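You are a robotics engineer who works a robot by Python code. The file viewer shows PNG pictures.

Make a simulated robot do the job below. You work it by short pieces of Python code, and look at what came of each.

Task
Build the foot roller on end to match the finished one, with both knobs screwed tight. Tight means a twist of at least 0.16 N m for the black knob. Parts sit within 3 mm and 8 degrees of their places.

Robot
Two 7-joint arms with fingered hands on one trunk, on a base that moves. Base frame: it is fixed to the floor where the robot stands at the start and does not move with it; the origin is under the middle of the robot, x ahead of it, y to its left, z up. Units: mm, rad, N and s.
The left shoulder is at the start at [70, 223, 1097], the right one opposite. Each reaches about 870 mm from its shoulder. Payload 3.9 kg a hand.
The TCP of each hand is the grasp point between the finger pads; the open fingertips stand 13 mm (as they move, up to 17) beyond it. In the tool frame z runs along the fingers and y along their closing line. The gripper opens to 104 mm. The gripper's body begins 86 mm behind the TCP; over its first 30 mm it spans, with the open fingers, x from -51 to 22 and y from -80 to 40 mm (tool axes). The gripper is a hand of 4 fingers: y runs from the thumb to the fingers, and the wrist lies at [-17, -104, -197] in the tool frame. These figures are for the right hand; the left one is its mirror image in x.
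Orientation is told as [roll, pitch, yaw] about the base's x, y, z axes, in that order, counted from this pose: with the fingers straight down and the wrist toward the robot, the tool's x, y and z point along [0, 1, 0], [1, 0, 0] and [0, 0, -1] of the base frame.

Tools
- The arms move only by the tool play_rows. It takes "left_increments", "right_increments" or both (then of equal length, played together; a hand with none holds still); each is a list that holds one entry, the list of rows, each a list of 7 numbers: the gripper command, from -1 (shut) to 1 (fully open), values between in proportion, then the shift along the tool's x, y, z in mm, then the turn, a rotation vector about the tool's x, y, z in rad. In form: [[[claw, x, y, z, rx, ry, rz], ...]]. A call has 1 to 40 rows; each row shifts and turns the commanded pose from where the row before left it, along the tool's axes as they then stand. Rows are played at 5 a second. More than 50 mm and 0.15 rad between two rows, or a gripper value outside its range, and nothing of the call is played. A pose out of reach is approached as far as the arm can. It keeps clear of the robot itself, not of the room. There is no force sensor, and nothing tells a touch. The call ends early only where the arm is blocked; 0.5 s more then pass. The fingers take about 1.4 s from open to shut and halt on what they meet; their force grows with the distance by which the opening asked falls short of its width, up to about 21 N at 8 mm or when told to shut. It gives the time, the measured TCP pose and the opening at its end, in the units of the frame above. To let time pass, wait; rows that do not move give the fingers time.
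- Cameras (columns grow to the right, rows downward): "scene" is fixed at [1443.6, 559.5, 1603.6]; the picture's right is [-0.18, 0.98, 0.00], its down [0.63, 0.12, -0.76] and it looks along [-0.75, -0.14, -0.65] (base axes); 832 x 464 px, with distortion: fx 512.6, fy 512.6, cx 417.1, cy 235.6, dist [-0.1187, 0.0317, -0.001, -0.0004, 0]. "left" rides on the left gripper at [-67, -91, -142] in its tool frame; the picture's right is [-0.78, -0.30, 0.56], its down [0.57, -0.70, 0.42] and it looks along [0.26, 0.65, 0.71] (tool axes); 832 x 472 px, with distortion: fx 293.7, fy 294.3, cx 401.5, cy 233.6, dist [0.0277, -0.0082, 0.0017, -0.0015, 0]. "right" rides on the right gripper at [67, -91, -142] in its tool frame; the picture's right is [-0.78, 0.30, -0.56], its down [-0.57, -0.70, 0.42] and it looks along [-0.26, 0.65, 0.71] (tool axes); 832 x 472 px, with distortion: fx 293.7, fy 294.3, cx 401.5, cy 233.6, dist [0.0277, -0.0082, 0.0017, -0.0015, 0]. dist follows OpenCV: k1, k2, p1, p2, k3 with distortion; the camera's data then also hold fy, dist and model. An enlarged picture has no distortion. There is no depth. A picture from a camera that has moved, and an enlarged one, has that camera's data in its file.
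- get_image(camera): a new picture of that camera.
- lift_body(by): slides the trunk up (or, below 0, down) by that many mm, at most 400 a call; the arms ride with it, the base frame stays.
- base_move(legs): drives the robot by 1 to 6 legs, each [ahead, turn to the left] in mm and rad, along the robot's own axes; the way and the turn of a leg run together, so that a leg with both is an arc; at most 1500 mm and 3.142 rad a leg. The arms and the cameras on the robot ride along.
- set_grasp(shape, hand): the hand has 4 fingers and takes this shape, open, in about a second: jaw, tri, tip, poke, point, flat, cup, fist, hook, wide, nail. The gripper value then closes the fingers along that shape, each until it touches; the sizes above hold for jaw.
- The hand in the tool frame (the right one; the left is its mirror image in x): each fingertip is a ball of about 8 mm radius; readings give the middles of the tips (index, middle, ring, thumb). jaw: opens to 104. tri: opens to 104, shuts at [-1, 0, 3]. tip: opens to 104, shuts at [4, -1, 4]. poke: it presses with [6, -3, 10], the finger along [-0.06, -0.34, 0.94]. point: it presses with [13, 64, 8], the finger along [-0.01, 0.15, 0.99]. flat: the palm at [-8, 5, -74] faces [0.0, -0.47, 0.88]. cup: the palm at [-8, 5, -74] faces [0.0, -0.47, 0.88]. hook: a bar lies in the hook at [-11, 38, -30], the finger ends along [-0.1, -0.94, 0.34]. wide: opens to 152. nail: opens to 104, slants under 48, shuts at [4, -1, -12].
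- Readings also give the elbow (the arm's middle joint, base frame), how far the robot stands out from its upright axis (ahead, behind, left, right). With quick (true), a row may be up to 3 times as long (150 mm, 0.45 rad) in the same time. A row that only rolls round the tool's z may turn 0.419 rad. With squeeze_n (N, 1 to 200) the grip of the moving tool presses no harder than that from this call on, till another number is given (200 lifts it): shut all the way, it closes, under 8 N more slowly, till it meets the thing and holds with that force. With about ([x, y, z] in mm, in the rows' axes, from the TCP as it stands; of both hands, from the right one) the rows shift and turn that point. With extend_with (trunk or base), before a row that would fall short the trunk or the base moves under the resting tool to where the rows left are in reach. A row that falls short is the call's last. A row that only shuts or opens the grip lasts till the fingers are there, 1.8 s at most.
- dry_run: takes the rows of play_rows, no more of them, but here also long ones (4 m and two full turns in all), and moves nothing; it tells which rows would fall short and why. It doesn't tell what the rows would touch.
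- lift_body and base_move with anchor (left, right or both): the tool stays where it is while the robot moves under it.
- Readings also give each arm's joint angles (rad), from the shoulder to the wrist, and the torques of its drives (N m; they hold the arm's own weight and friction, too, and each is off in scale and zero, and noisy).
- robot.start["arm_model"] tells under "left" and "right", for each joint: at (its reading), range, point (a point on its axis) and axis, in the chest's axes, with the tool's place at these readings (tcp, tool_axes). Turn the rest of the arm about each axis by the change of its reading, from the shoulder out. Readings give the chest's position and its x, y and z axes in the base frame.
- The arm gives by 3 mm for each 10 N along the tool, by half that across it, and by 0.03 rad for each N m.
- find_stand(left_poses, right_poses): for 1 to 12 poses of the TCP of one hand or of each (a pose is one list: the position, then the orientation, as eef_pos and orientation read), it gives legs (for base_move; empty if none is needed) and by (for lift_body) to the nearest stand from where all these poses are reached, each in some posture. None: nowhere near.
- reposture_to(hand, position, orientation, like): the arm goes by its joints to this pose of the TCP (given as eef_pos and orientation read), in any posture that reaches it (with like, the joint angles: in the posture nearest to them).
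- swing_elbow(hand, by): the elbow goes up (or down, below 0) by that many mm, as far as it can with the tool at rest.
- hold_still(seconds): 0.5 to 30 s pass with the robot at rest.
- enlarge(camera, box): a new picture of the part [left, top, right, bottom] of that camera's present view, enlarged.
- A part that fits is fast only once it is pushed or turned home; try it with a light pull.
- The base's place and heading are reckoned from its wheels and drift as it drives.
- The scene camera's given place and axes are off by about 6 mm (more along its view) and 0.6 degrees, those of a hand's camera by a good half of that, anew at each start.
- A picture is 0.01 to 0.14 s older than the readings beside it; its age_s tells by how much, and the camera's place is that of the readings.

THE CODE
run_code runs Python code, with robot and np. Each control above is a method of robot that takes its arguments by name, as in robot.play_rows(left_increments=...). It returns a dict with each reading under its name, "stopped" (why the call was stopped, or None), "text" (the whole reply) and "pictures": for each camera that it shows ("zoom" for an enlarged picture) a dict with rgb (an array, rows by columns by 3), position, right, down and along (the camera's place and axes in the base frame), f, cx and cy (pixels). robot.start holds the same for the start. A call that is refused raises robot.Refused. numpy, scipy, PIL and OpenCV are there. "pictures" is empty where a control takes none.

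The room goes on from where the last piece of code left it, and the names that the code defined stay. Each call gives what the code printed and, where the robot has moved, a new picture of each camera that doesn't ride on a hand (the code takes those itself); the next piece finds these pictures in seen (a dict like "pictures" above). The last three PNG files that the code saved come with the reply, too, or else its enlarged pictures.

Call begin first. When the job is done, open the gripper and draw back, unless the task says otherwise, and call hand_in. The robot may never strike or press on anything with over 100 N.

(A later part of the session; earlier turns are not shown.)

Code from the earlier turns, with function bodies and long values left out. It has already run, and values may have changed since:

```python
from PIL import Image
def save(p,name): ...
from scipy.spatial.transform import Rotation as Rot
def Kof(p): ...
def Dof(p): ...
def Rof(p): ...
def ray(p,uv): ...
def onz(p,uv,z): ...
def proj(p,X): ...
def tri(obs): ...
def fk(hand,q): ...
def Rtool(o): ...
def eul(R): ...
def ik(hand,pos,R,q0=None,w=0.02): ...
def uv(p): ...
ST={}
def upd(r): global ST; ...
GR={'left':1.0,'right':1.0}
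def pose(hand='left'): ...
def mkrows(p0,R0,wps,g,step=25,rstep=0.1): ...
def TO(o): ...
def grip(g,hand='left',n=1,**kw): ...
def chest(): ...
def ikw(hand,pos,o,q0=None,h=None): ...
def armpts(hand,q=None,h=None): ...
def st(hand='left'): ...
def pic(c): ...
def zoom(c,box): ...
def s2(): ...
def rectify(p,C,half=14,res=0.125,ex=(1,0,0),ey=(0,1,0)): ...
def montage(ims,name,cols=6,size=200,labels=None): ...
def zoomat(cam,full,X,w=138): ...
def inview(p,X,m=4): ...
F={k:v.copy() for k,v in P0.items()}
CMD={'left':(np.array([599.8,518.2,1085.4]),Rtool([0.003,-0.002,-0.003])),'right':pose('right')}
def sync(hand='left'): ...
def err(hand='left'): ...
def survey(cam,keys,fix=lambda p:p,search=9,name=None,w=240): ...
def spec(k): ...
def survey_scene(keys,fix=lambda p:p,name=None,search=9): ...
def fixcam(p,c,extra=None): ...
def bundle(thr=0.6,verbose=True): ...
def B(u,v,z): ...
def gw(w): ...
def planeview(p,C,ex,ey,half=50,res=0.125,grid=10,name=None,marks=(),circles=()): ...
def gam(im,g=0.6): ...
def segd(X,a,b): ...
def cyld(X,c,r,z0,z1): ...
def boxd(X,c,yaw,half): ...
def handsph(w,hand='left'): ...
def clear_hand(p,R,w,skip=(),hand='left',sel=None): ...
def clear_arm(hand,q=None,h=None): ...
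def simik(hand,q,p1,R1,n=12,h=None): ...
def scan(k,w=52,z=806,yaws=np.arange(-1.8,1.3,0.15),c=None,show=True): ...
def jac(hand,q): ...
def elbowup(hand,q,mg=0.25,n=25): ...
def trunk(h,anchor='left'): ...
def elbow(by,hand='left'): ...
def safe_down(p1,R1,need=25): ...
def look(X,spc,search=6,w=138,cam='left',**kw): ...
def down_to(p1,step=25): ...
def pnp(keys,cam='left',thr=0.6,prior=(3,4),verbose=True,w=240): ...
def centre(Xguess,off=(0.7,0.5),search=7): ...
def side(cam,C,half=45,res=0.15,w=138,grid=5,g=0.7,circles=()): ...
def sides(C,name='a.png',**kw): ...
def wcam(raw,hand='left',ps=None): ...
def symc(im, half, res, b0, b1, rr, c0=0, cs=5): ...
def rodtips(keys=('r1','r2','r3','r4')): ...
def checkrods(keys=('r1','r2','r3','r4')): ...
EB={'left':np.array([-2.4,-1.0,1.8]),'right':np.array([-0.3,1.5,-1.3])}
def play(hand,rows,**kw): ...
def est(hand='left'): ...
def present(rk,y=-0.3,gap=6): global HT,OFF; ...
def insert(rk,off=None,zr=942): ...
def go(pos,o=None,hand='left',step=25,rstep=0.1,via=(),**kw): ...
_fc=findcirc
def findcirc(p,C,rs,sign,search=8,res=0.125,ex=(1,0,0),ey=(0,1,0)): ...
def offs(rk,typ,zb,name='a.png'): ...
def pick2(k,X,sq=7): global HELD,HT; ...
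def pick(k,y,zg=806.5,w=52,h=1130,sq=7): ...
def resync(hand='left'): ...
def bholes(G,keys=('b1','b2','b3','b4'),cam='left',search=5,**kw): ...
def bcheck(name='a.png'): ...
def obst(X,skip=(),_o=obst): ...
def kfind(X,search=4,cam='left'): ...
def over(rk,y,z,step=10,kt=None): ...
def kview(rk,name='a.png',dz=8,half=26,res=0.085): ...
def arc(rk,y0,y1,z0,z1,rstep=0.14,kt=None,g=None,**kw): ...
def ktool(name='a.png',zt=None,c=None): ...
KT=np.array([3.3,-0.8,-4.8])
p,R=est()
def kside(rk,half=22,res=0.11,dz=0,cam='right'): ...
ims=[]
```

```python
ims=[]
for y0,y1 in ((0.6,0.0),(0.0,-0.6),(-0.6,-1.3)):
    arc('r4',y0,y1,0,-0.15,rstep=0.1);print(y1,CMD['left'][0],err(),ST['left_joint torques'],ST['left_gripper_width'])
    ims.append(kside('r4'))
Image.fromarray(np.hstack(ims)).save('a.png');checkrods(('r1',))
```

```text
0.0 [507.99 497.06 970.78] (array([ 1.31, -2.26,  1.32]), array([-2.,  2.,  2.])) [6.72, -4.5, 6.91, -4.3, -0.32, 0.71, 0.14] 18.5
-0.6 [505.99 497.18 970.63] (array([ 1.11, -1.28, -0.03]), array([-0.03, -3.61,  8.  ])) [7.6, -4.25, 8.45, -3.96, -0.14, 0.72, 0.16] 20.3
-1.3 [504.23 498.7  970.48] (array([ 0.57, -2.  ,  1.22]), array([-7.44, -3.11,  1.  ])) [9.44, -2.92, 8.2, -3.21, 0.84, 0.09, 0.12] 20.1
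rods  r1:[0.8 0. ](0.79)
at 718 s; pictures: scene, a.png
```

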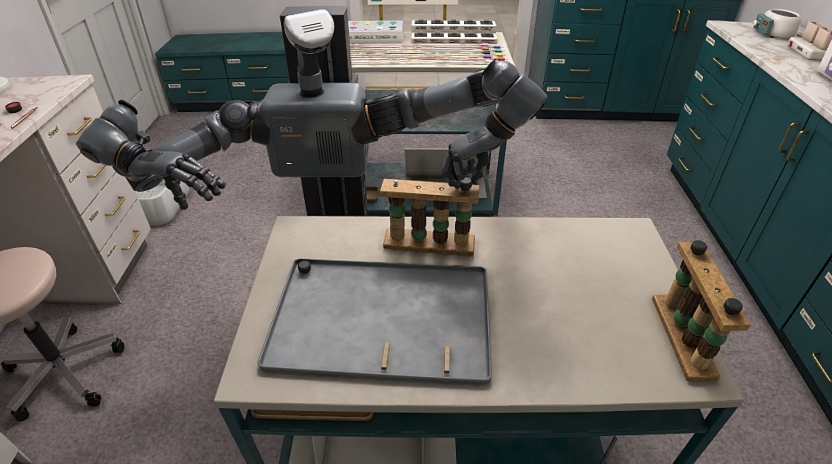

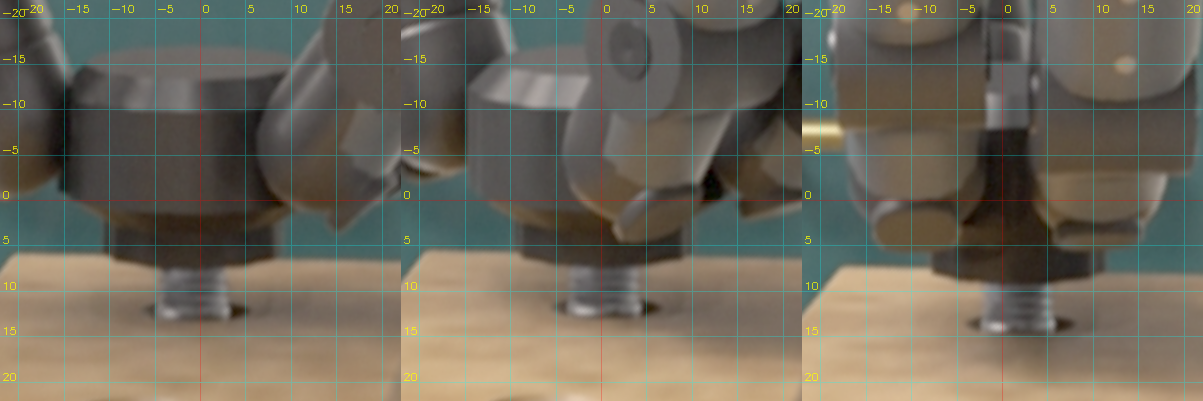

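```python
def ktop(rk,zg,show=None):
    z=look(np.r_[F[rk][:2],zg],None,cam='scene')
    X,r,sc,vis=_fc(z,np.r_[F[rk][:2],zg],[11.3,11.55],-1,5)
    o,d=ray(z,proj(z,X)[0]);h=np.r_[d[:2],0];h/=np.linalg.norm(h)
    t=((F[rk]-o)@h)/(d@h);P=o+t*d
    other='r1' if rk=='r4' else 'r4'
    Xh,_,sh,_=findcirc(z,np.r_[F['r3' if rk=='r4' else 'r2'][:2],948],[6.0,6.25],1,5)
    if show:save(z,show)
    return round(P[2],2),round(float((P-F[rk])@np.array([h[1],-h[0],0])),2),round(sc,2),(Xh-F['r3' if rk=='r4' else 'r2'])[:2].round(2),round(sh,2)
KT=np.array([1.0,-1.0,-4.8]);KZ=975
def stroke(rk,ztop,y0=0.6,y1=-1.3,sq=10,dz=-0.4,rstep=0.12,log=True):
    ycur=eul(CMD['left'][1])[2]
    arc(rk,ycur,y0,0,0,rstep=0.145);over(rk,y0,ztop-4.8,3)
    grip(-1,squeeze_n=sq);w0=ST['left_gripper_width'];t0=ST['left_joint torques']
    arc(rk,y0,y1,0,dz,rstep=rstep)
    if log:print('  w',w0,ST['left_gripper_width'],'err',*err(),'tq',t0[4:],ST['left_joint torques'][4:])
    grip(gw(46))
grip(gw(46));print(ktop('r4',975,'a.png'))
for i in range(3):
    stroke('r4',KZ-0.4*i);print(ktop('r4',975))
Image.fromarray(kside('r4')).save('b.png')
```

```text
(np.float64(974.03), -0.03, 0.92, array([ 1.75, -0.62]), 0.94)
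  w 22.5 22.4 err [ 1.31 -1.78 -0.82] [-4.39  0.84  8.  ] tq [-0.94, -0.04, 0.07] [0.6, 0.35, 0.08]
(np.float64(974.05), -0.53, 0.66, array([ 1.  , -1.25]), 0.96)
  w 22.3 22.3 err [ 0.78 -3.23  1.54] [-7.7  -2.17  8.  ] tq [-1.26, 0.33, 0.11] [0.66, 0.16, 0.1]
(np.float64(974.34), -1.5, 0.62, array([ 0.38, -2.25]), 0.98)
  w 22.3 21.1 err [-0.46 -3.08  1.26] [-6.18  3.44 13.99] tq [-1.26, 0.45, 0.18] [0.4, -0.17, 0.16]
(np.float64(974.26), -1.64, 0.53, array([ 0.25, -2.25]), 0.98)
at 752 s; pictures: scene, a.png, b.png
```

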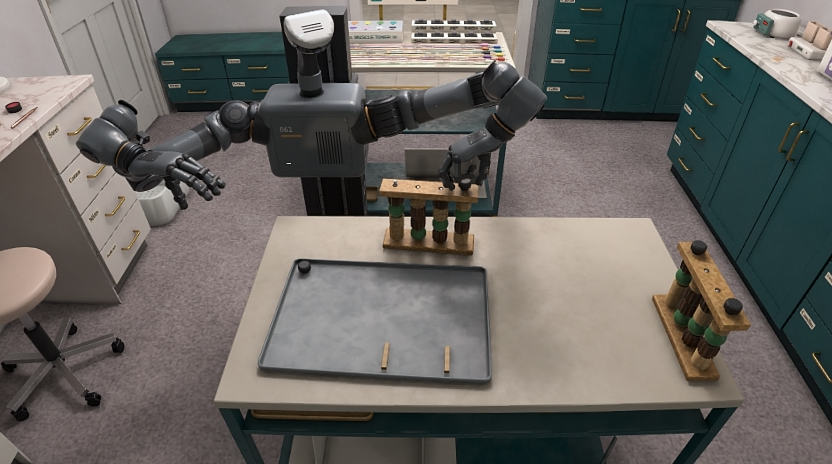

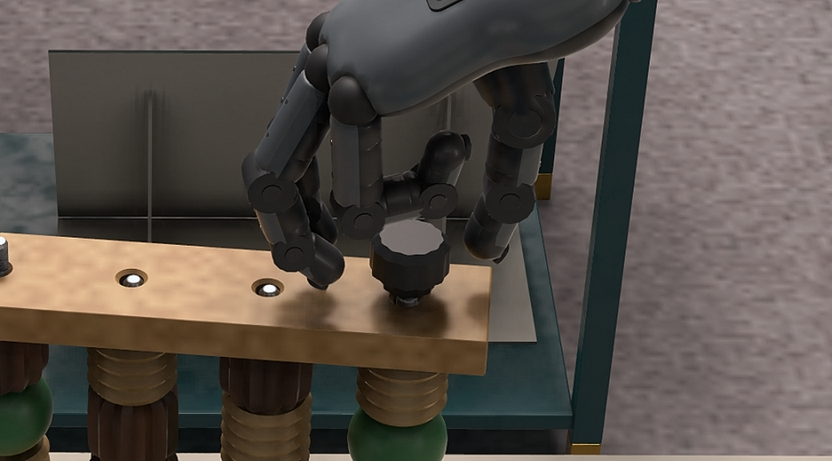

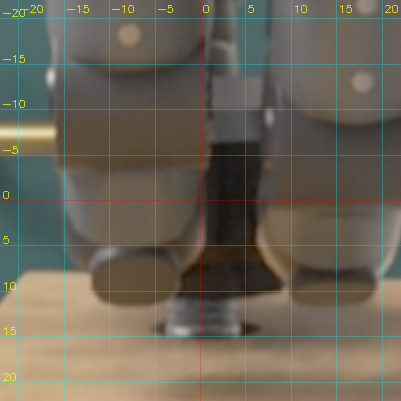

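```python
def relocate(verbose=True):
    z=look(np.r_[(F['r2']+F['r3'])[:2]/2,948],None,cam='scene');P={}
    for k in('r2','r3'):
        X,r,sc,vis=findcirc(z,F[k],[2.1,2.3],-1,8)
        if sc>0.6:P[k]=X
    if verbose:print('reloc',{k:(v-F[k])[:2].round(2) for k,v in P.items()})
    if len(P)==2:
        c=(P['r2']+P['r3'])/2;a=P['r3']-P['r2'];a[2]=0;a/=np.linalg.norm(a)
        F['r2'],F['r3']=P['r2'],P['r3']
        F['r1']=np.r_[(c-a*77.7)[:2],961];F['r4']=np.r_[(c+a*77.7)[:2],961]
        return c,np.arctan2(-a[0],a[1])
c,ya=relocate();print(c,ya,rodtips(('r1',)),F['r1'],F['r4'])
sync('right');EB['right']=np.zeros(3)
r=upd(robot.set_grasp(shape='tip',hand='right'));grip(gw(82),hand='right');print(ST['right_fingertips'],ST['right_gripper_width'])
ax=np.array([-np.sin(ya),np.cos(ya),0]);RH=Rot.from_euler('z',ya).as_matrix()@Rtool([0.55,0,0])
PH=np.r_[c[:2],791.5]-ax*100-RH@np.array([4,-1,4.])
print(PH,ikw('right',PH,RH,ST['right_joint angles']))
wps=[(np.array([600,60,980.]),TO([0.3,-0.2,0.7])),(PH-ax*90+[0,0,90],RH),(PH-ax*50+[0,0,25],RH),(PH,RH)]
print(robot.dry_run(right_increments=[mkrows(*CMD['right'],wps,GR['right'],40,0.14)])['text'])
go(wps[1][0],RH,hand='right',via=[wps[0]]);st('right')
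go(wps[2][0],RH,hand='right',step=12);st('right');print(clear_arm('right'))
save(look(PH+[0,-20,50],None,cam='scene',w=170),'a.png');save(pic('right'),'right.png')
```

```text
reloc {'r2': array([-0.12, -1.75]), 'r3': array([-0.25, -1.75])}
[510.79 419.24 947.26] 0.06010632851304221 {'r1': (array([516.33, 341.81, 961.  ]), 0.773273229598999)} [515.46 341.68 961.  ] [506.12 496.8  961.  ]
[[10.7, 48.2, 4.3], [-11.7, -1.8, -45.5], [-30.9, -6.6, -54.8], [0.2, -50.4, 2.8]] 81.1
[518.13 313.99 792.82] (array([ 1.42,  0.39, -1.29,  2.08,  0.64, -1.51,  2.27]), np.float64(0.01997530243183221), np.float64(0.42963897024646025), array([ 539.92, -135.23,  901.69]))
every row is in reach
right fingertips at the last pose, as now bent (base frame): [[565.0, 327.0, 795.0], [517.0, 279.0, 826.0], [514.0, 258.0, 823.0], [468.0, 311.0, 790.0]]
right [522.2 224.  882.4] [0.547, -0.001, 0.062] w 81.1 q [ 1.45  0.69 -1.04  2.37  0.9  -1.59  2.19] el [543.2, -216.1, 943.6] h 919.0
right [520.7 264.1 815.9] [0.545, 0.001, 0.062] w 81.1 q [ 1.43  0.57 -1.24  2.27  0.72 -1.52  2.27] el [545.5, -187.2, 917.8] h 918.8
(131.02964674824767, 'top')
at 760 s; pictures: scene, a.png, right.png
```

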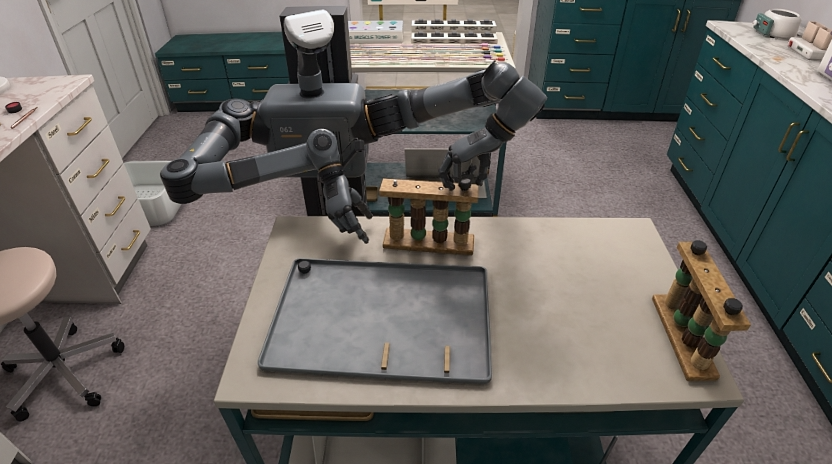

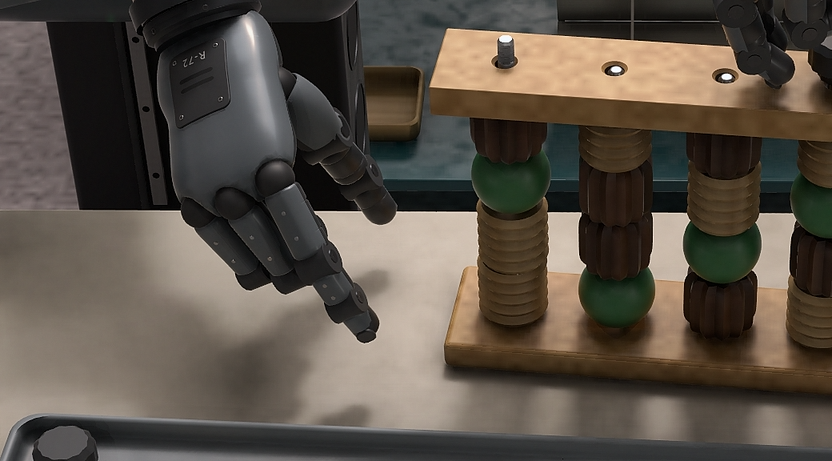

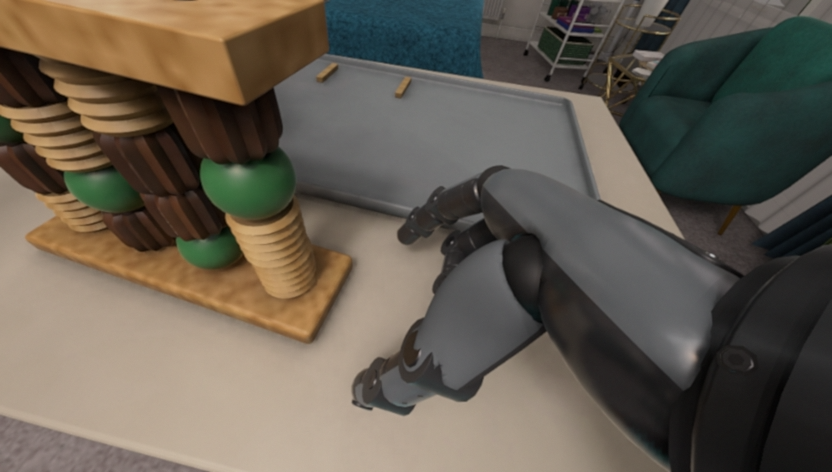

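```python
ux=np.array([np.cos(ya),np.sin(ya),0])
tI=np.array([9.5,40,4.3]);tT=np.array([0.2,-41,3.]);l=RH@(tI-tT);l/=np.linalg.norm(l)
cr=np.cross(l,ux);RH2=Rot.from_rotvec(cr/np.linalg.norm(cr)*np.arcsin(np.linalg.norm(cr))).as_matrix()@RH;print(eul(RH2))
PH=np.r_[c[:2],792]-ax*99-RH2@((tI+tT)/2)
go(PH-ax*40+[0,0,22],RH2,hand='right',step=6);go(PH-ax*30+[0,0,14],RH2,hand='right',step=6);print(EB,err('right'))
C0=np.r_[c[:2],796.7]-ax*109
z=look(C0,None,cam='right',w=260);planeview(z,C0,ax,ux,50,0.14,10,'a.png');
X,sc,vis,z=look(F['r1']*[1,1,0]+[0,0,797],([4],1),1,cam='right')
```

```text
[ 0.55  0.05 -0.05]
{'left': array([-0.51, -3.43,  1.99]), 'right': array([-0.97, -0.77, -1.44])} (array([-0.49, -0.72, -2.07]), array([-8.72, -3.67,  6.14]))
at 762 s; pictures: scene, a.png
```

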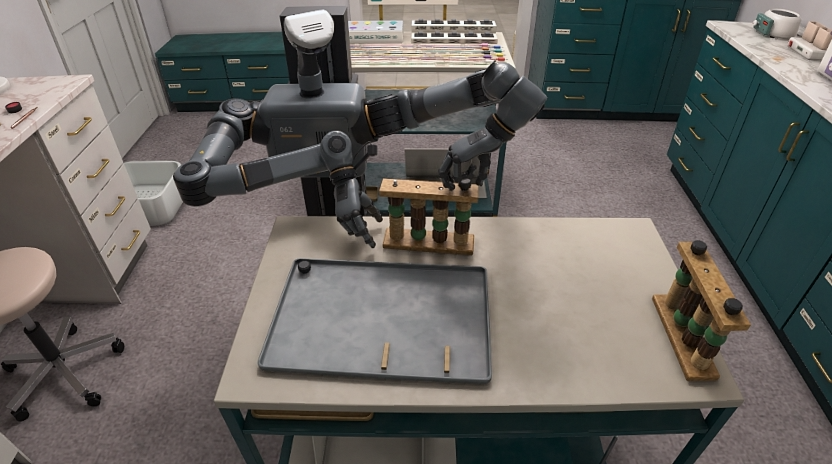

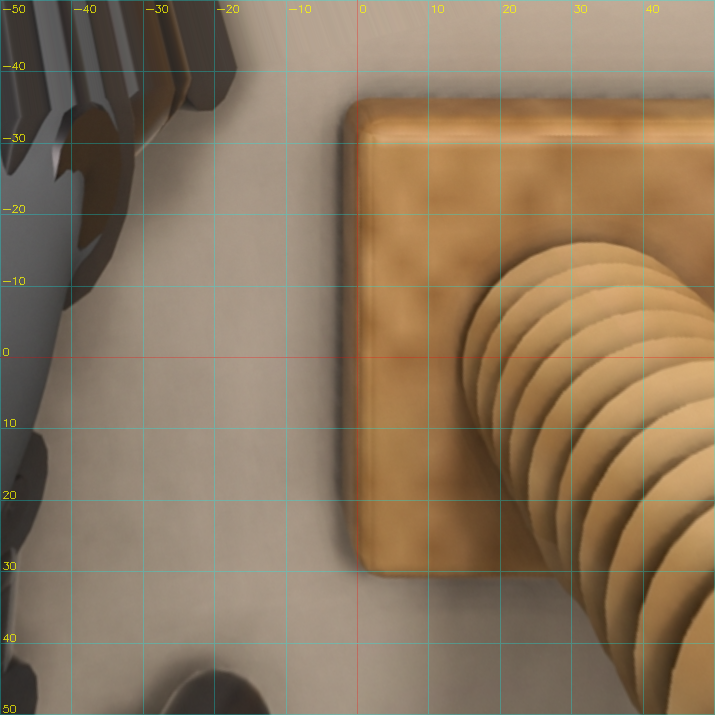

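```python
S=handsph(80,'right');X=PH+S[:,:3]@RH2.T;d=obst(X);dm=np.min([d[k] for k in('top','r1','r2')],0)-S[:,3];print(dm.round(0))
assert dm[18:].min()>3
PH=PH-ux*0.7
go(PH-EB['right']-ax*12+[0,0,3],RH2,hand='right',step=5);go(PH-EB['right'],RH2,hand='right',step=3);print(err('right'))
grip(-1,hand='right',squeeze_n=18);print(ST['right_gripper_width'],ST['right_fingertips'],err('right'))
print(relocate())
save(look(PH+[0,10,40],None,cam='scene',w=140),'a.png');save(pic('right'),'right.png')
```

```text
[24. 33. 34. 42. 35. 25. 32. 35. 45. 38. 33. 39. 43. 55. 54. 46. 44. 70. 32. 39. 54. 31. 53. 83.]
(array([-1.33, -2.14, -2.86]), array([-8.72, -3.67,  6.14]))
61.2 [[9.7, 38.5, 4.6], [-11.5, -1.6, -56.7], [-30.4, -4.6, -62.9], [-1.3, -38.7, 3.0]] (array([-1.03, -2.24, -2.36]), array([-9.59, -0.6 ,  1.2 ]))
reloc {'r2': array([0., 0.]), 'r3': array([0., 0.])}
(array([510.79, 419.24, 947.26]), np.float64(0.06010632851304221))
at 767 s; pictures: scene, a.png, right.png
```

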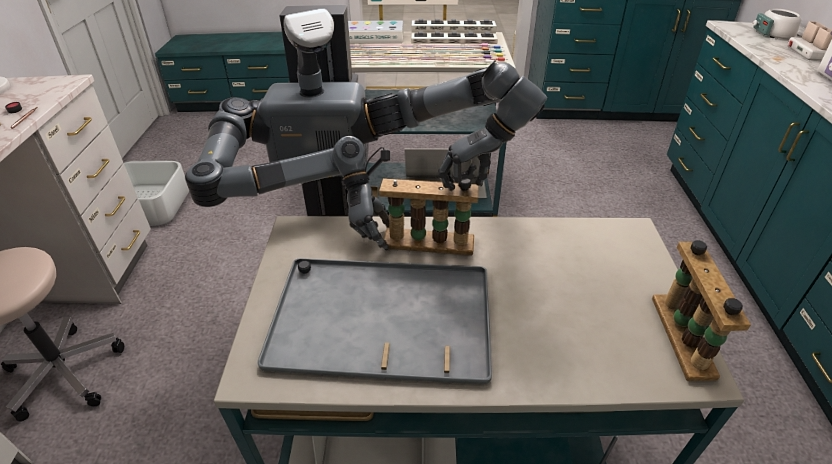

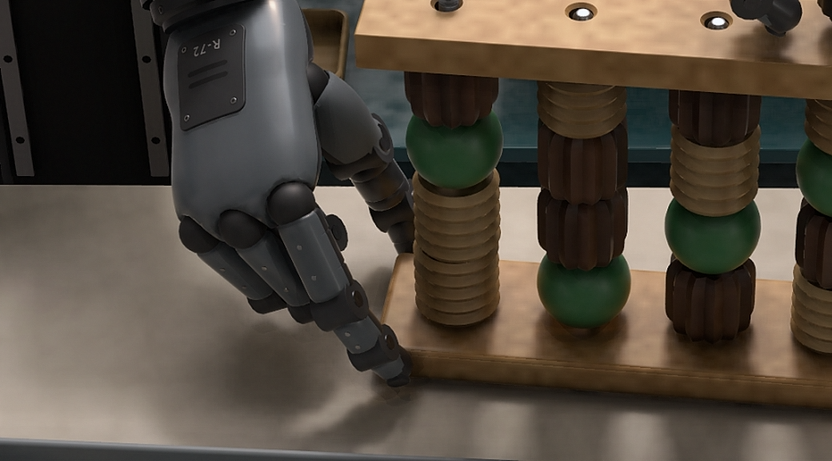

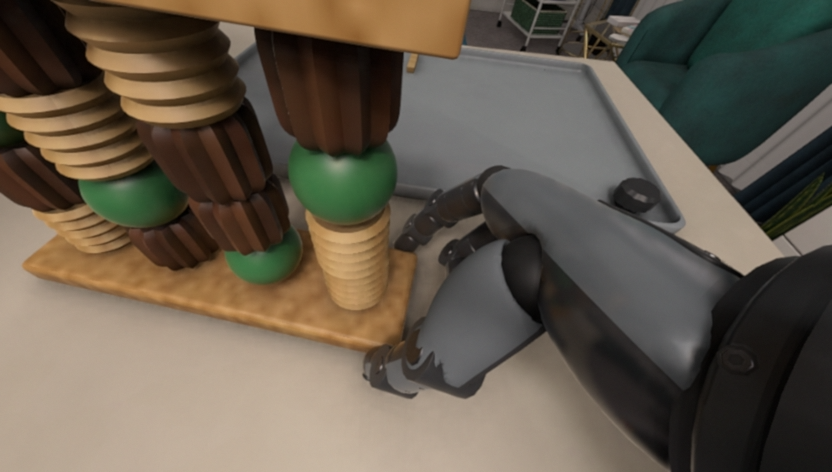

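```python
grip(gw(78),hand='right');go(CMD['right'][0]+ax*10,hand='right',step=4);grip(-1,hand='right',squeeze_n=20);print(ST['right_gripper_width'],ST['right_fingertips'])
relocate();print(ktop('r4',973.5))
KZ=973.5
for i in range(5):
    stroke('r4',KZ);KZ-=0.38;r=ktop('r4',KZ);print(round(KZ,2),r,ST['right_gripper_width'])
relocate();ktop('r4',KZ,'a.png')
```

```text
62.6 [[9.8, 38.5, 5.0], [-10.6, -3.4, -51.0], [-29.9, -6.7, -58.8], [0.4, -38.2, 2.5]]
reloc {'r2': array([-0.38, -0.12]), 'r3': array([-0.12, -0.12])}
(np.float64(973.35), 0.42, 0.5, array([ 0.12, -0.62]), 0.96)
  w 19.6 9.6 err [-1.75 -6.13 12.53] [ 2.47 -1.37 16.  ] tq [-0.54, 0.05, 0.04] [-0.99, -0.24, -0.22]
973.12 (np.float64(972.74), -0.1, 0.58, array([-0.12, -0.12]), 0.91) 60.3
  w 9.7 3.7 err [-1.29 -5.62 15.31] [10.44 -0.13 15.98] tq [0.55, -0.11, 0.0] [0.31, -0.24, -0.11]
972.74 (np.float64(974.46), -0.4, 0.47, array([-3.  , -0.25]), 0.75) 61.0
  w 13.8 0.1 err [-4.61 -6.96 20.14] [10.74 -8.35 20.96] tq [-0.33, -0.16, 0.02] [-0.81, 0.82, -0.68]
972.36 (np.float64(971.39), -0.16, 0.56, array([ 0.  , -0.38]), 0.87) 59.9
  go err [-0.99 -4.39  3.43] [-6.14  1.82 16.01]
  w 14.3 12.9 err [-4.   -6.72 15.73] [10.44 -0.1  22.98] tq [-0.79, -0.23, -0.03] [-0.47, 0.77, -0.41]
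971.98 (np.float64(968.72), -0.0, 0.55, array([2.75, 0.62]), 0.85) 58.8
  go err [-0.86 -5.44  3.7 ] [-1.97  1.07 20.  ]
  w 10.8 11.4 err [-3.17 -6.07 13.7 ] [-1.77 -4.68 22.01] tq [-0.66, -0.92, -0.15] [-0.96, 0.5, -0.23]
971.6 (np.float64(968.37), 1.14, 0.66, array([2.75, 1.62]), 0.81) 58.5
reloc {'r2': array([0.75, 1.  ]), 'r3': array([2.62, 1.  ])}
at 822 s; pictures: scene, a.png
```

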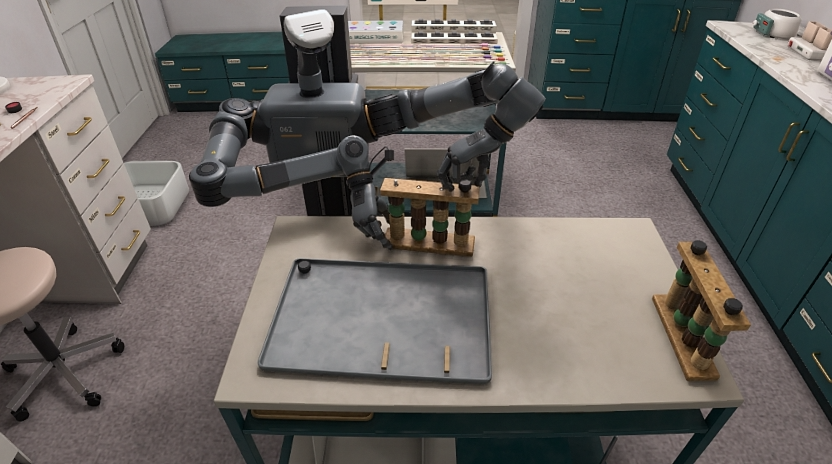

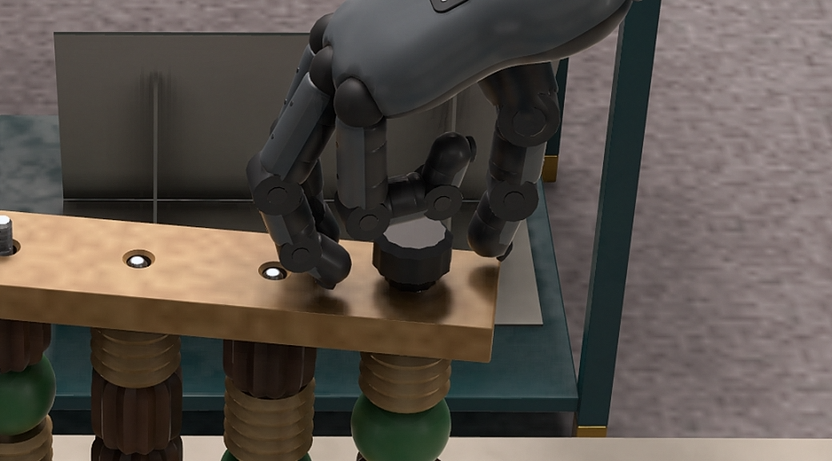

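```python
print(ST['text']);print(CMD['left'][0],eul(CMD['left'][1]),EB,err(),err('right'))
save(pic('left'),'left.png');save(pic('right'),'right.png')
save(look([510,420,880],None,cam='scene',w=170),'a.png')
```

```text
time_s: 821.7
left_eef_pos: [506.5, 495.1, 965.0]
left_orientation: [-0.001, -0.003, -1.279]
left_gripper_width: 44.7
left_shape: tri
left_fingertips: [[-9.8, 31.0, 4.9], [10.7, 31.1, 4.2], [30.3, -7.3, -53.9], [0.5, -31.9, 3.3]]
left_joint angles: [1.969, 1.84, -1.524, 1.564, 2.538, -1.737, -1.096]
left_joint torques: [8.69, -2.44, 7.63, -3.33, 0.21, 0.21, 0.14]
left_elbow: [168.7, 518.0, 1048.8]
right_eef_pos: [515.3, 322.3, 795.3]
right_orientation: [0.542, 0.043, -0.054]
right_gripper_width: 58.5
right_shape: tip
right_fingertips: [[10.2, 37.1, 4.3], [-11.3, -1.9, -57.6], [-29.5, -3.4, -64.7], [-0.1, -39.6, 2.9]]
right_joint angles: [1.484, 0.325, -1.299, 2.032, 0.707, -1.583, 2.393]
right_joint torques: [13.09, 2.74, 8.83, 1.17, -1.44, 0.11, -0.11]
right_elbow: [536.2, -113.4, 914.7]
left joints allow a turn about the tool's z of: [0.524, -2.618]
trunk travel left (down, up): [-373.0, 567.0]
robot x, y, heading: [128.9, 20.8, 0.169]
stands out: [504.0, 243.0, 564.0, 292.0]
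chest position: [128.9, 24.1, 918.9]
chest axes: [[0.9857, 0.1687, -0.0001], [-0.1687, 0.9857, -0.0002], [0.0, 0.0003, 1.0]]
[506.27 500.27 960.9 ] [ 0.   0.  -1.3] {'left': array([-0.74, -5.69,  7.15]), 'right': array([-1.12, -2.33, -0.75])} (array([ 0.23, -5.17,  4.1 ]), array([-3.16,  0.13, 21.  ])) (array([-1.13, -2.92,  1.04]), array([-5.7 , -2.76, -7.98]))
at 822 s; pictures: left.png, right.png, a.png
```

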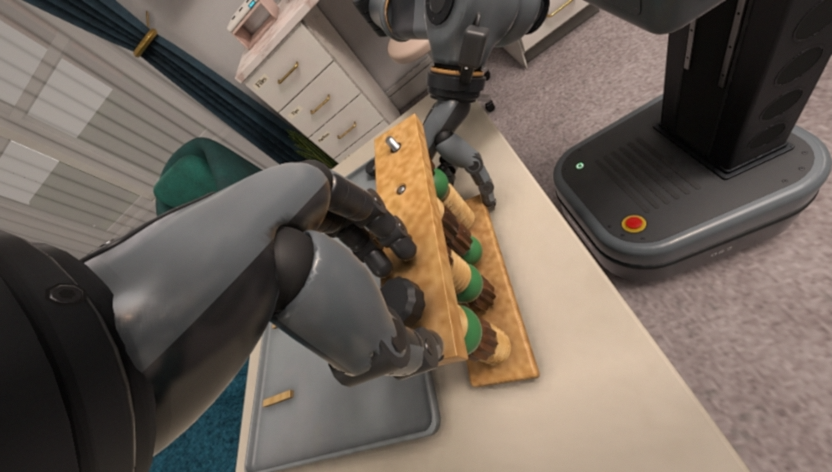

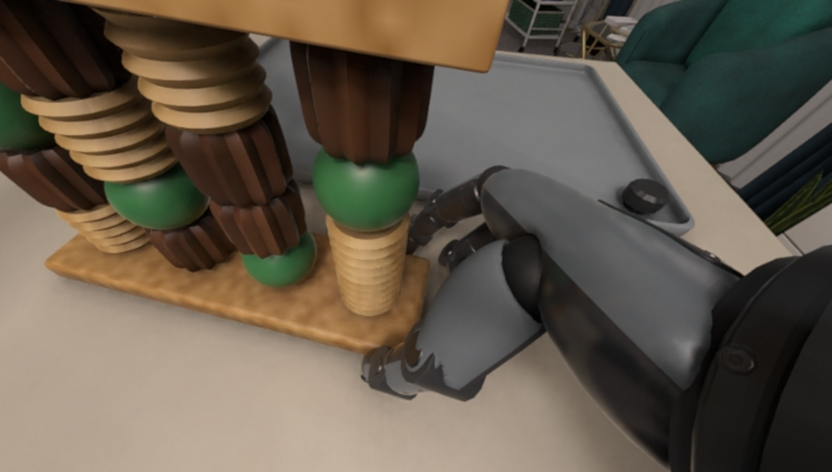

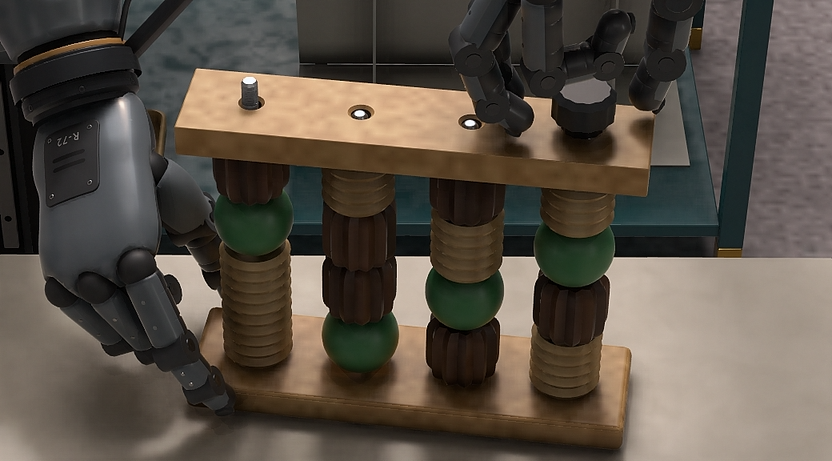

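```python
go(CMD['left'][0]+[0,0,30],step=6);print(err())
E=[]
for i in range(4):
    go(CMD['left'][0]+[0,0,3],step=3);E.append(np.r_[err()])
E=np.mean(E,0);print(E)
CMD['left']=(CMD['left'][0]+E[:3],Rot.from_rotvec(E[3:]/1000*[0,0,0.8]).as_matrix()@CMD['left'][1]);EB['left']=np.zeros(3)
c,ya=relocate();print(c,ya,ktop('r4',971))
a=side('scene',np.r_[F['r4'][:2],958],30,0.1,grid=5,g=0.6)[0]
b=side('left',np.r_[F['r4'][:2],958],30,0.1,grid=5,g=0.6)[0]
Image.fromarray(np.hstack([a,b])).save('a.png')
```

```text
go err [-0.07 -3.67  4.9 ] [-3.16  0.13 21.  ]
(array([-0.07, -3.67,  4.9 ]), array([-3.16,  0.13, 21.  ]))
  go err [-0.47 -5.87  4.9 ] [-3.16  0.13 21.  ]
  go err [ 0.03 -5.17  3.4 ] [-3.71  2.05 21.  ]
  go err [-0.37 -5.57  4.4 ] [-3.71  2.05 21.  ]
  go err [ 0.43 -6.47  2.9 ] [-3.16  0.13 21.  ]
[-0.1  -5.77  3.9  -3.44  1.09 21.  ]
reloc {'r2': array([0., 0.]), 'r3': array([-0.12,  0.  ])}
[512.17 420.12 947.26] 0.02145260091442759 (np.float64(971.37), 0.1, 0.96, array([-0.38,  0.88]), 0.92)
at 825 s; pictures: scene, a.png
```

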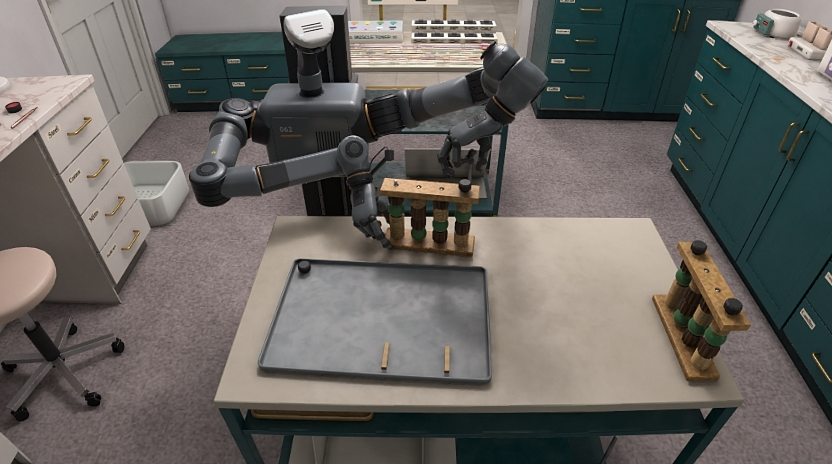

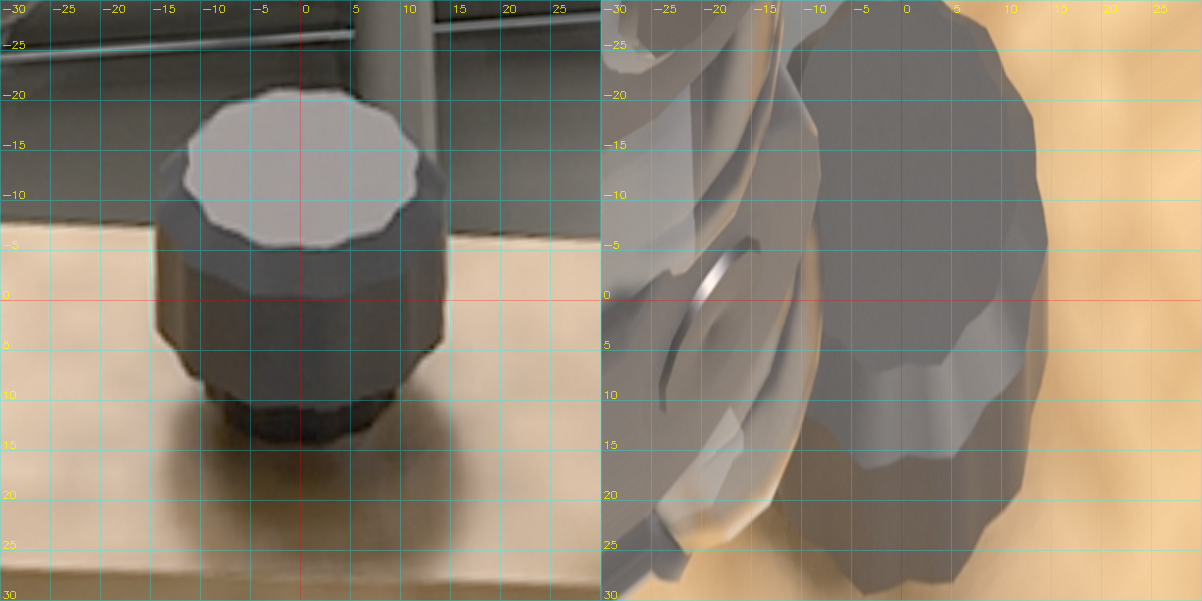

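```python
KZ=971.4
arc('r4',eul(CMD['left'][1])[2],0.6,0,0,rstep=0.145);print(err());over('r4',0.6,985,8);over('r4',0.6,KZ-5.3,4);print(EB,err(),ST['left_joint torques'])
p,R=est();print('knob in tool',R.T@(np.r_[F['r4'][:2],KZ]-p))
a=ktool(None,zt=-5.3,c=KT)
b=side('scene',np.r_[F['r4'][:2],965],40,0.12,grid=10,g=0.6)[0]
Image.fromarray(np.hstack([a,b])).save('a.png')
```

```text
(array([-0.84,  1.72,  0.3 ]), array([-5.  ,  0.2 ,  5.01]))
{'left': array([-0.23,  0.87,  0.45]), 'right': array([-1.12, -2.33, -0.75])} (array([0.49, 1.4 , 0.67]), array([-5.86,  3.26, -0.99])) [7.03, -0.92, 7.0, -5.65, -0.99, 0.23, 0.1]
knob in tool [ 0.96 -1.76 -5.11]
at 831 s; pictures: scene, a.png
```

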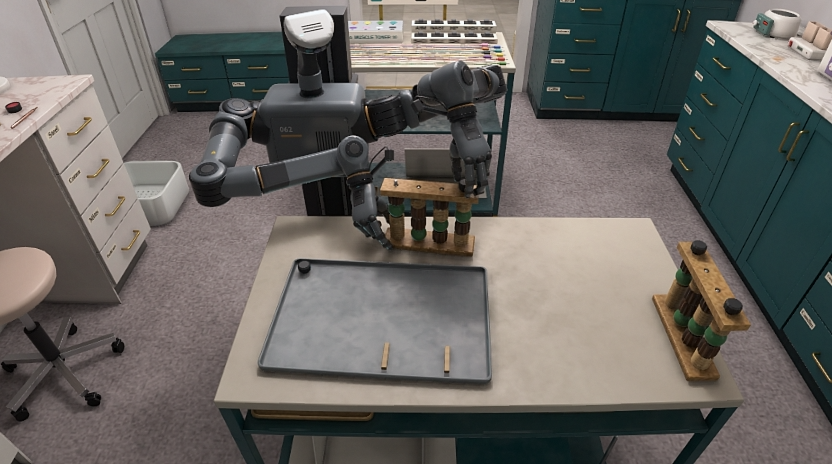

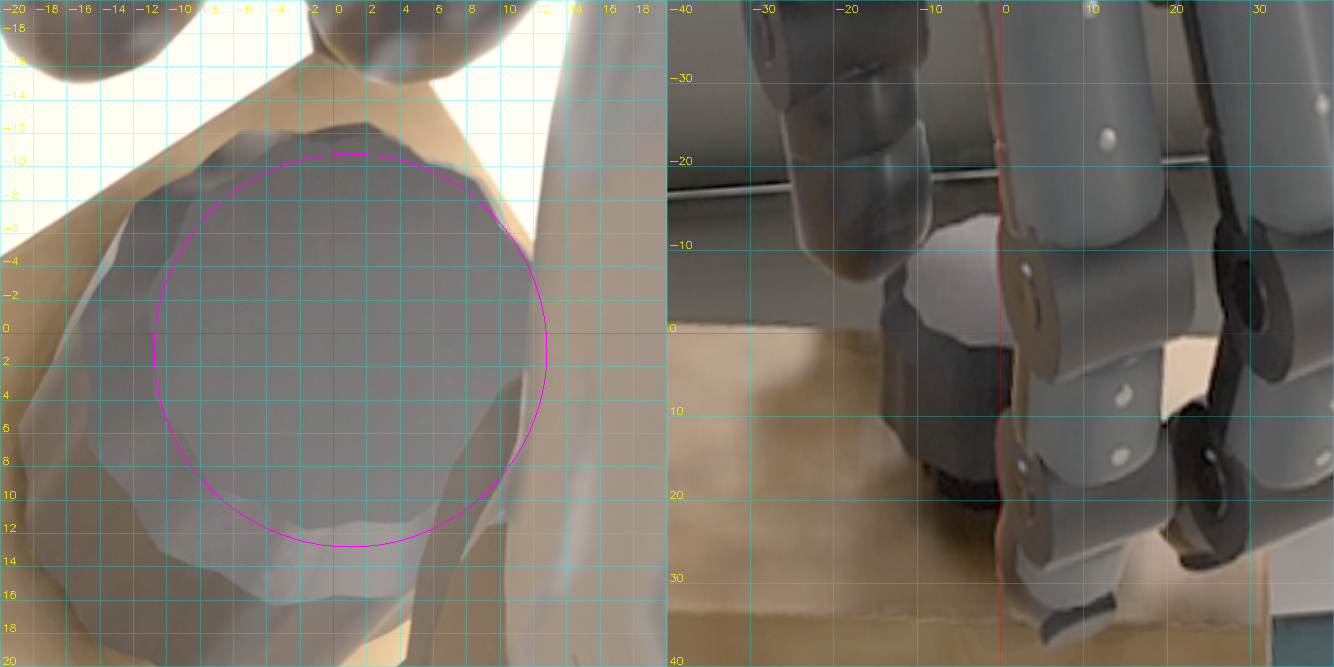

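```python
def rd(tag=''):
    e,er=err();print(tag,'w',ST['left_gripper_width'],'e',e,er,'tq',ST['left_joint torques'][3:],'tips',ST['left_fingertips'][0],ST['left_fingertips'][1],ST['left_fingertips'][3])
    return e
def ok(e): return abs(e[2])<3.5 and ST['left_gripper_width']>17.5
grip(-1,squeeze_n=8);e=rd('closed')
ims=[ktool(None,zt=-5.3,c=KT)]
if ok(e):
    for y0 in (0.6,0.2,-0.2,-0.6):
        arc('r4',y0,y0-0.4,0,-0.08,rstep=0.1);e=rd(str(y0-0.4))
        if not ok(e):break
ims.append(ktool(None,zt=-5.3,c=KT))
Image.fromarray(np.hstack(ims)).save('a.png')
save(look(np.r_[F['r4'][:2],965],None,cam='scene',w=138),'b.png')
```

```text
closed w 20.9 e [-0.71  2.2   1.17] [-4.43 -0.61  2.  ] tq [-4.26, -0.27, 0.04, 0.04] tips [-8.1, 18.1, 4.1] [11.6, 17.1, 4.3] [-1.0, -24.9, 3.5]
0.19999999999999996 w 12.1 e [-1.7   5.12  5.95] [ 2.6  -7.63  8.  ] tq [1.32, 1.55, 0.17, 0.27] tips [-7.6, 17.8, 5.3] [11.1, 8.9, 5.6] [0.8, -23.2, 3.6]
at 834 s; pictures: scene, a.png, b.png
```

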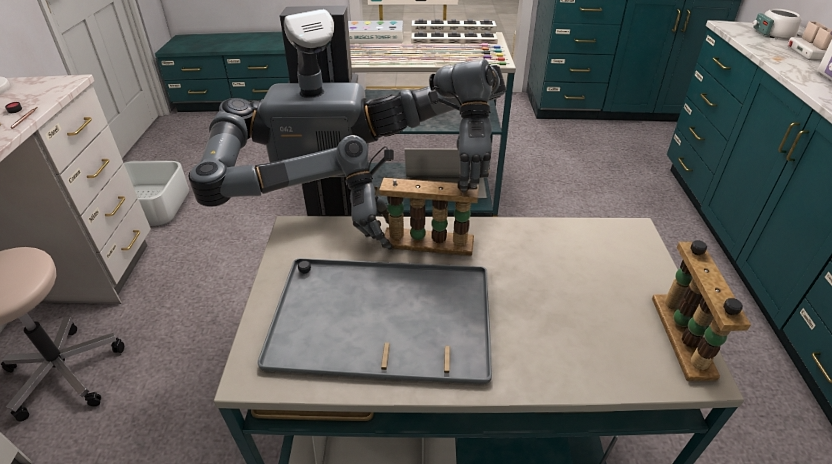

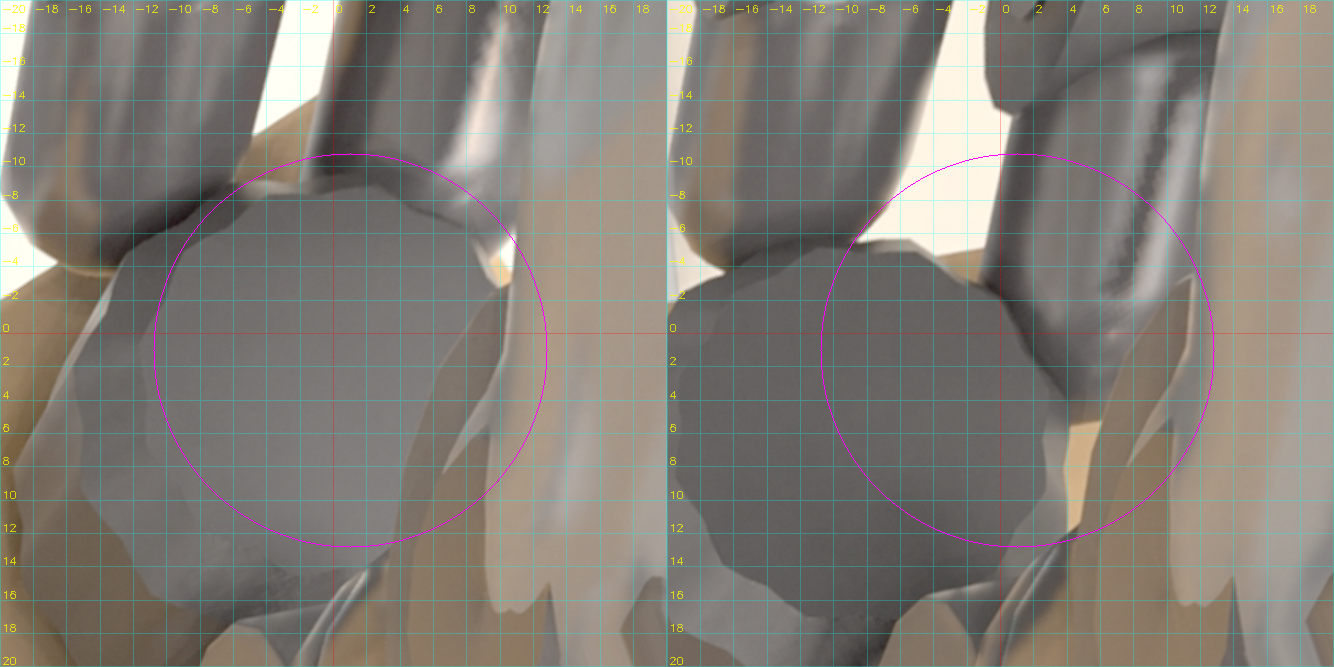

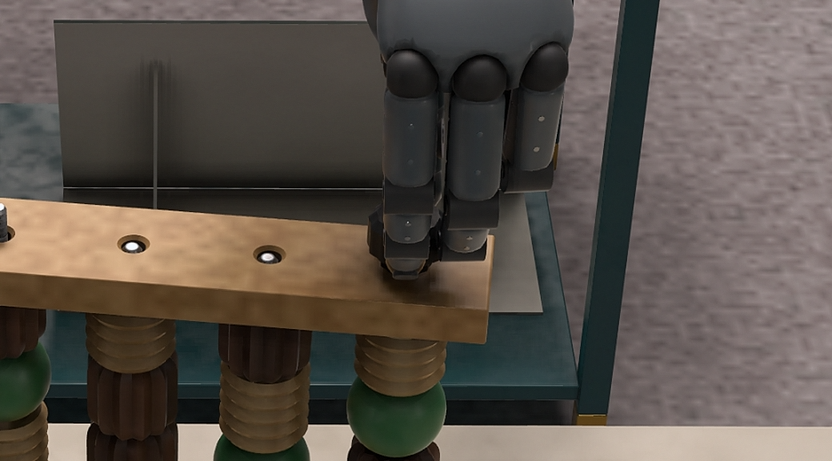

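```python
def wrench(dt,hand='left',q=None):
    q=np.array(ST[hand+'_joint angles']) if q is None else q
    p,R,J,_=jac(hand,q);J=J.copy();J[:3]*=0.3;Rc=chest()[1]
    W=1/np.array([0.5,0.5,0.4,0.3,0.08,0.08,0.03])
    x=np.linalg.lstsq(J.T*W[:,None],np.array(dt)*W,rcond=None)[0]
    return np.r_[Rc@x[:3],Rc@x[3:]]
t1=np.array(ST['left_joint torques']);r1=np.array(ST['right_joint torques']);print(t1,err('right'),ST['right_gripper_width'],relocate(False))
grip(gw(46));rd('open');t0=np.array(ST['left_joint torques']);r0=np.array(ST['right_joint torques'])
print('hand pushes with',wrench(t1-t0),'right',wrench(r1-r0,'right'));print(err('right'),relocate(),ktop('r4',971))
```

```text
[ 3.95 -5.96  3.29  1.32  1.55  0.17  0.27] (array([-1.83, -4.52, -0.16]), array([-8.64, -1.62, -4.85])) 58.6 (array([510.48, 417.8 , 947.26]), np.float64(0.03346329252119281))
open w 43.5 e [-1.    0.72  1.05] [-3.54  2.34  1.  ] tq [-5.28, -0.89, 0.47, 0.14] tips [-10.0, 30.2, 3.9] [10.5, 31.1, 3.2] [-0.1, -32.0, 3.0]
hand pushes with [ -2.91 -14.15 -13.17   1.28  -1.03   0.63] right [-0.49  1.31 -0.53  0.35 -0.12  0.21]
reloc {'r2': array([-0.12,  0.25]), 'r3': array([-0.12,  0.25])}
(array([-1.33, -4.42, -0.16]), array([-5.55,  0.23, -3.98])) (array([510.35, 418.05, 947.26]), np.float64(0.03346329252119281)) (np.float64(972.44), -1.3, 0.18, array([-0.5,  0.5]), 0.83)
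at 835 s; pictures: scene, 1036_zoom.png, 1038_zoom.png, 1039_zoom.png
```

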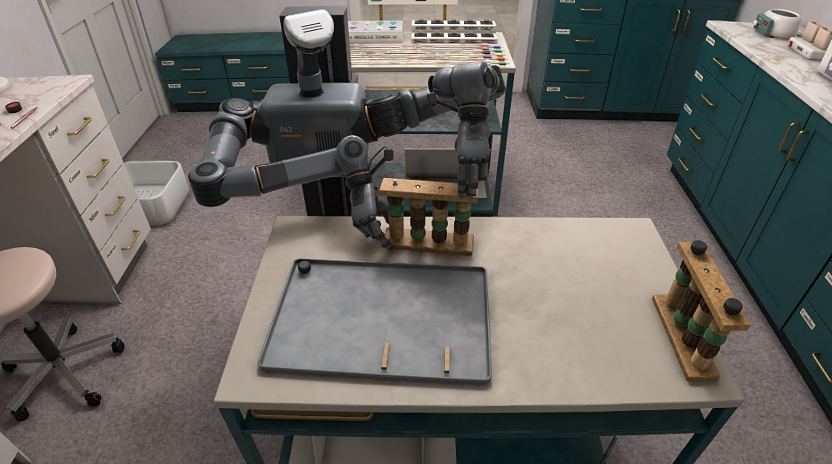

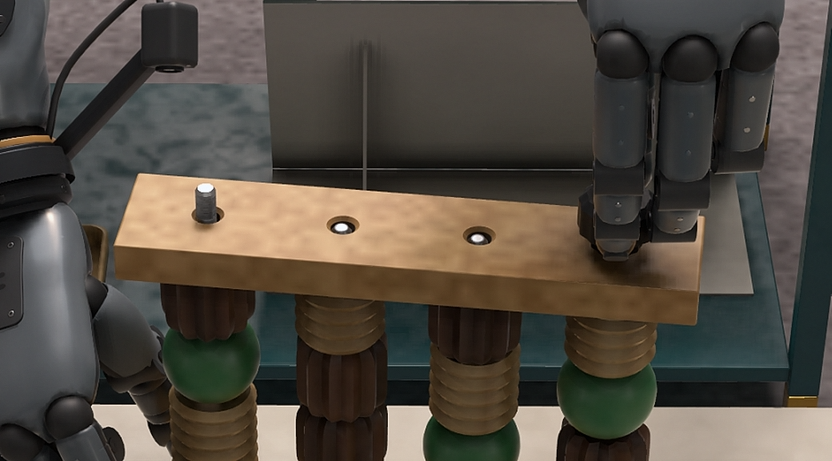

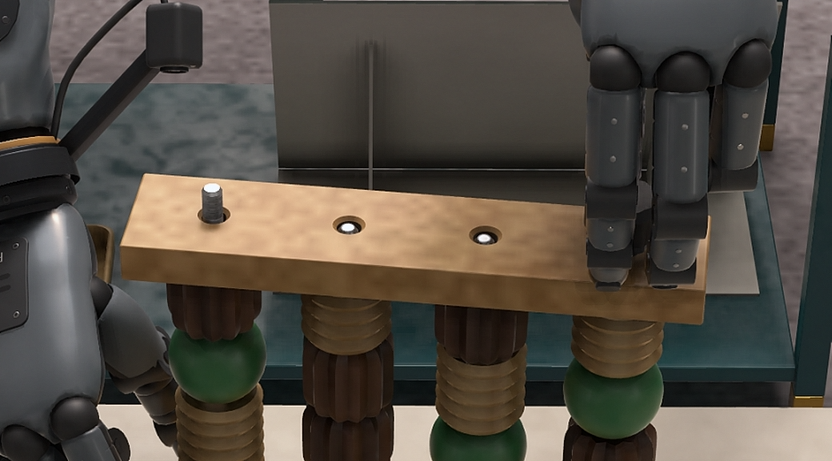

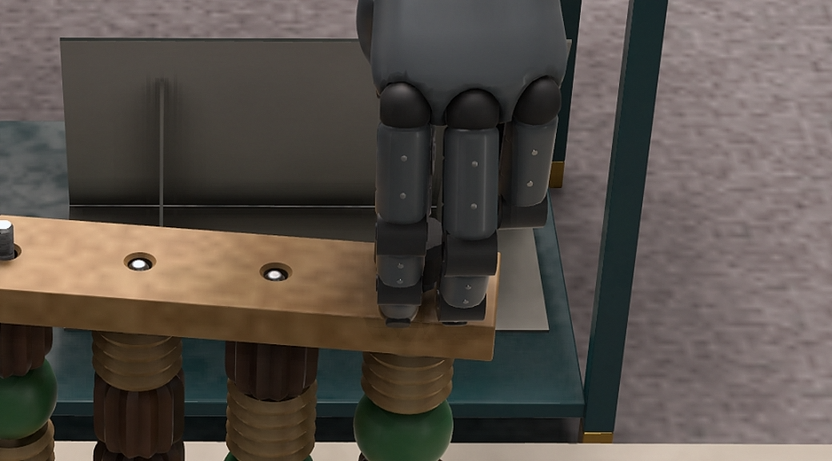

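```python
EB['left']=np.array([-0.3,1.0,0.7]);KT=np.array([0.8,-1.3,-5.3])
def free_go(rk,y,z):
    arc(rk,eul(CMD['left'][1])[2],y,0,0,rstep=0.145);over(rk,y,z,3)
relocate(False);free_go('r4',0.6,KZ-5.5);rd('pre');t0=np.array(ST['left_joint torques'])
grip(gw(23),squeeze_n=12);e=rd('closed');print(wrench(np.array(ST['left_joint torques'])-t0))
ims=[ktool(None,zt=-5.3,c=KT)]
if ok(e):
    for y0 in (0.6,0.2,-0.2,-0.6):
        arc('r4',y0,y0-0.4,0,-0.08,rstep=0.1);e=rd(str(y0-0.4))
        if not ok(e):break
ims.append(ktool(None,zt=-5.3,c=KT))
Image.fromarray(np.hstack(ims)).save('a.png')
```

```text
pre w 43.5 e [-0.86  0.08  0.24] [-5.    0.21  1.01] tq [-5.47, -1.02, 0.31, 0.1] tips [-10.0, 30.2, 3.9] [10.5, 31.1, 3.2] [-0.1, -32.0, 3.0]
closed w 25.2 e [-0.86  0.68  3.14] [-5.82 -0.36  3.01] tq [-4.01, -0.22, 0.12, 0.05] tips [-8.4, 18.8, 4.0] [10.7, 19.8, 3.6] [0.0, -19.9, 1.5]
[ 2.88 -2.56 -3.48  0.22  0.68  0.22]
0.19999999999999996 w 23.3 e [-0.07  0.08  5.42] [-1.16 -4.32  4.  ] tq [-4.77, -0.6, -0.3, -0.08] tips [-8.1, 16.6, 4.1] [11.1, 20.6, 3.5] [-1.1, -20.2, 3.7]
at 839 s; pictures: scene, a.png
```

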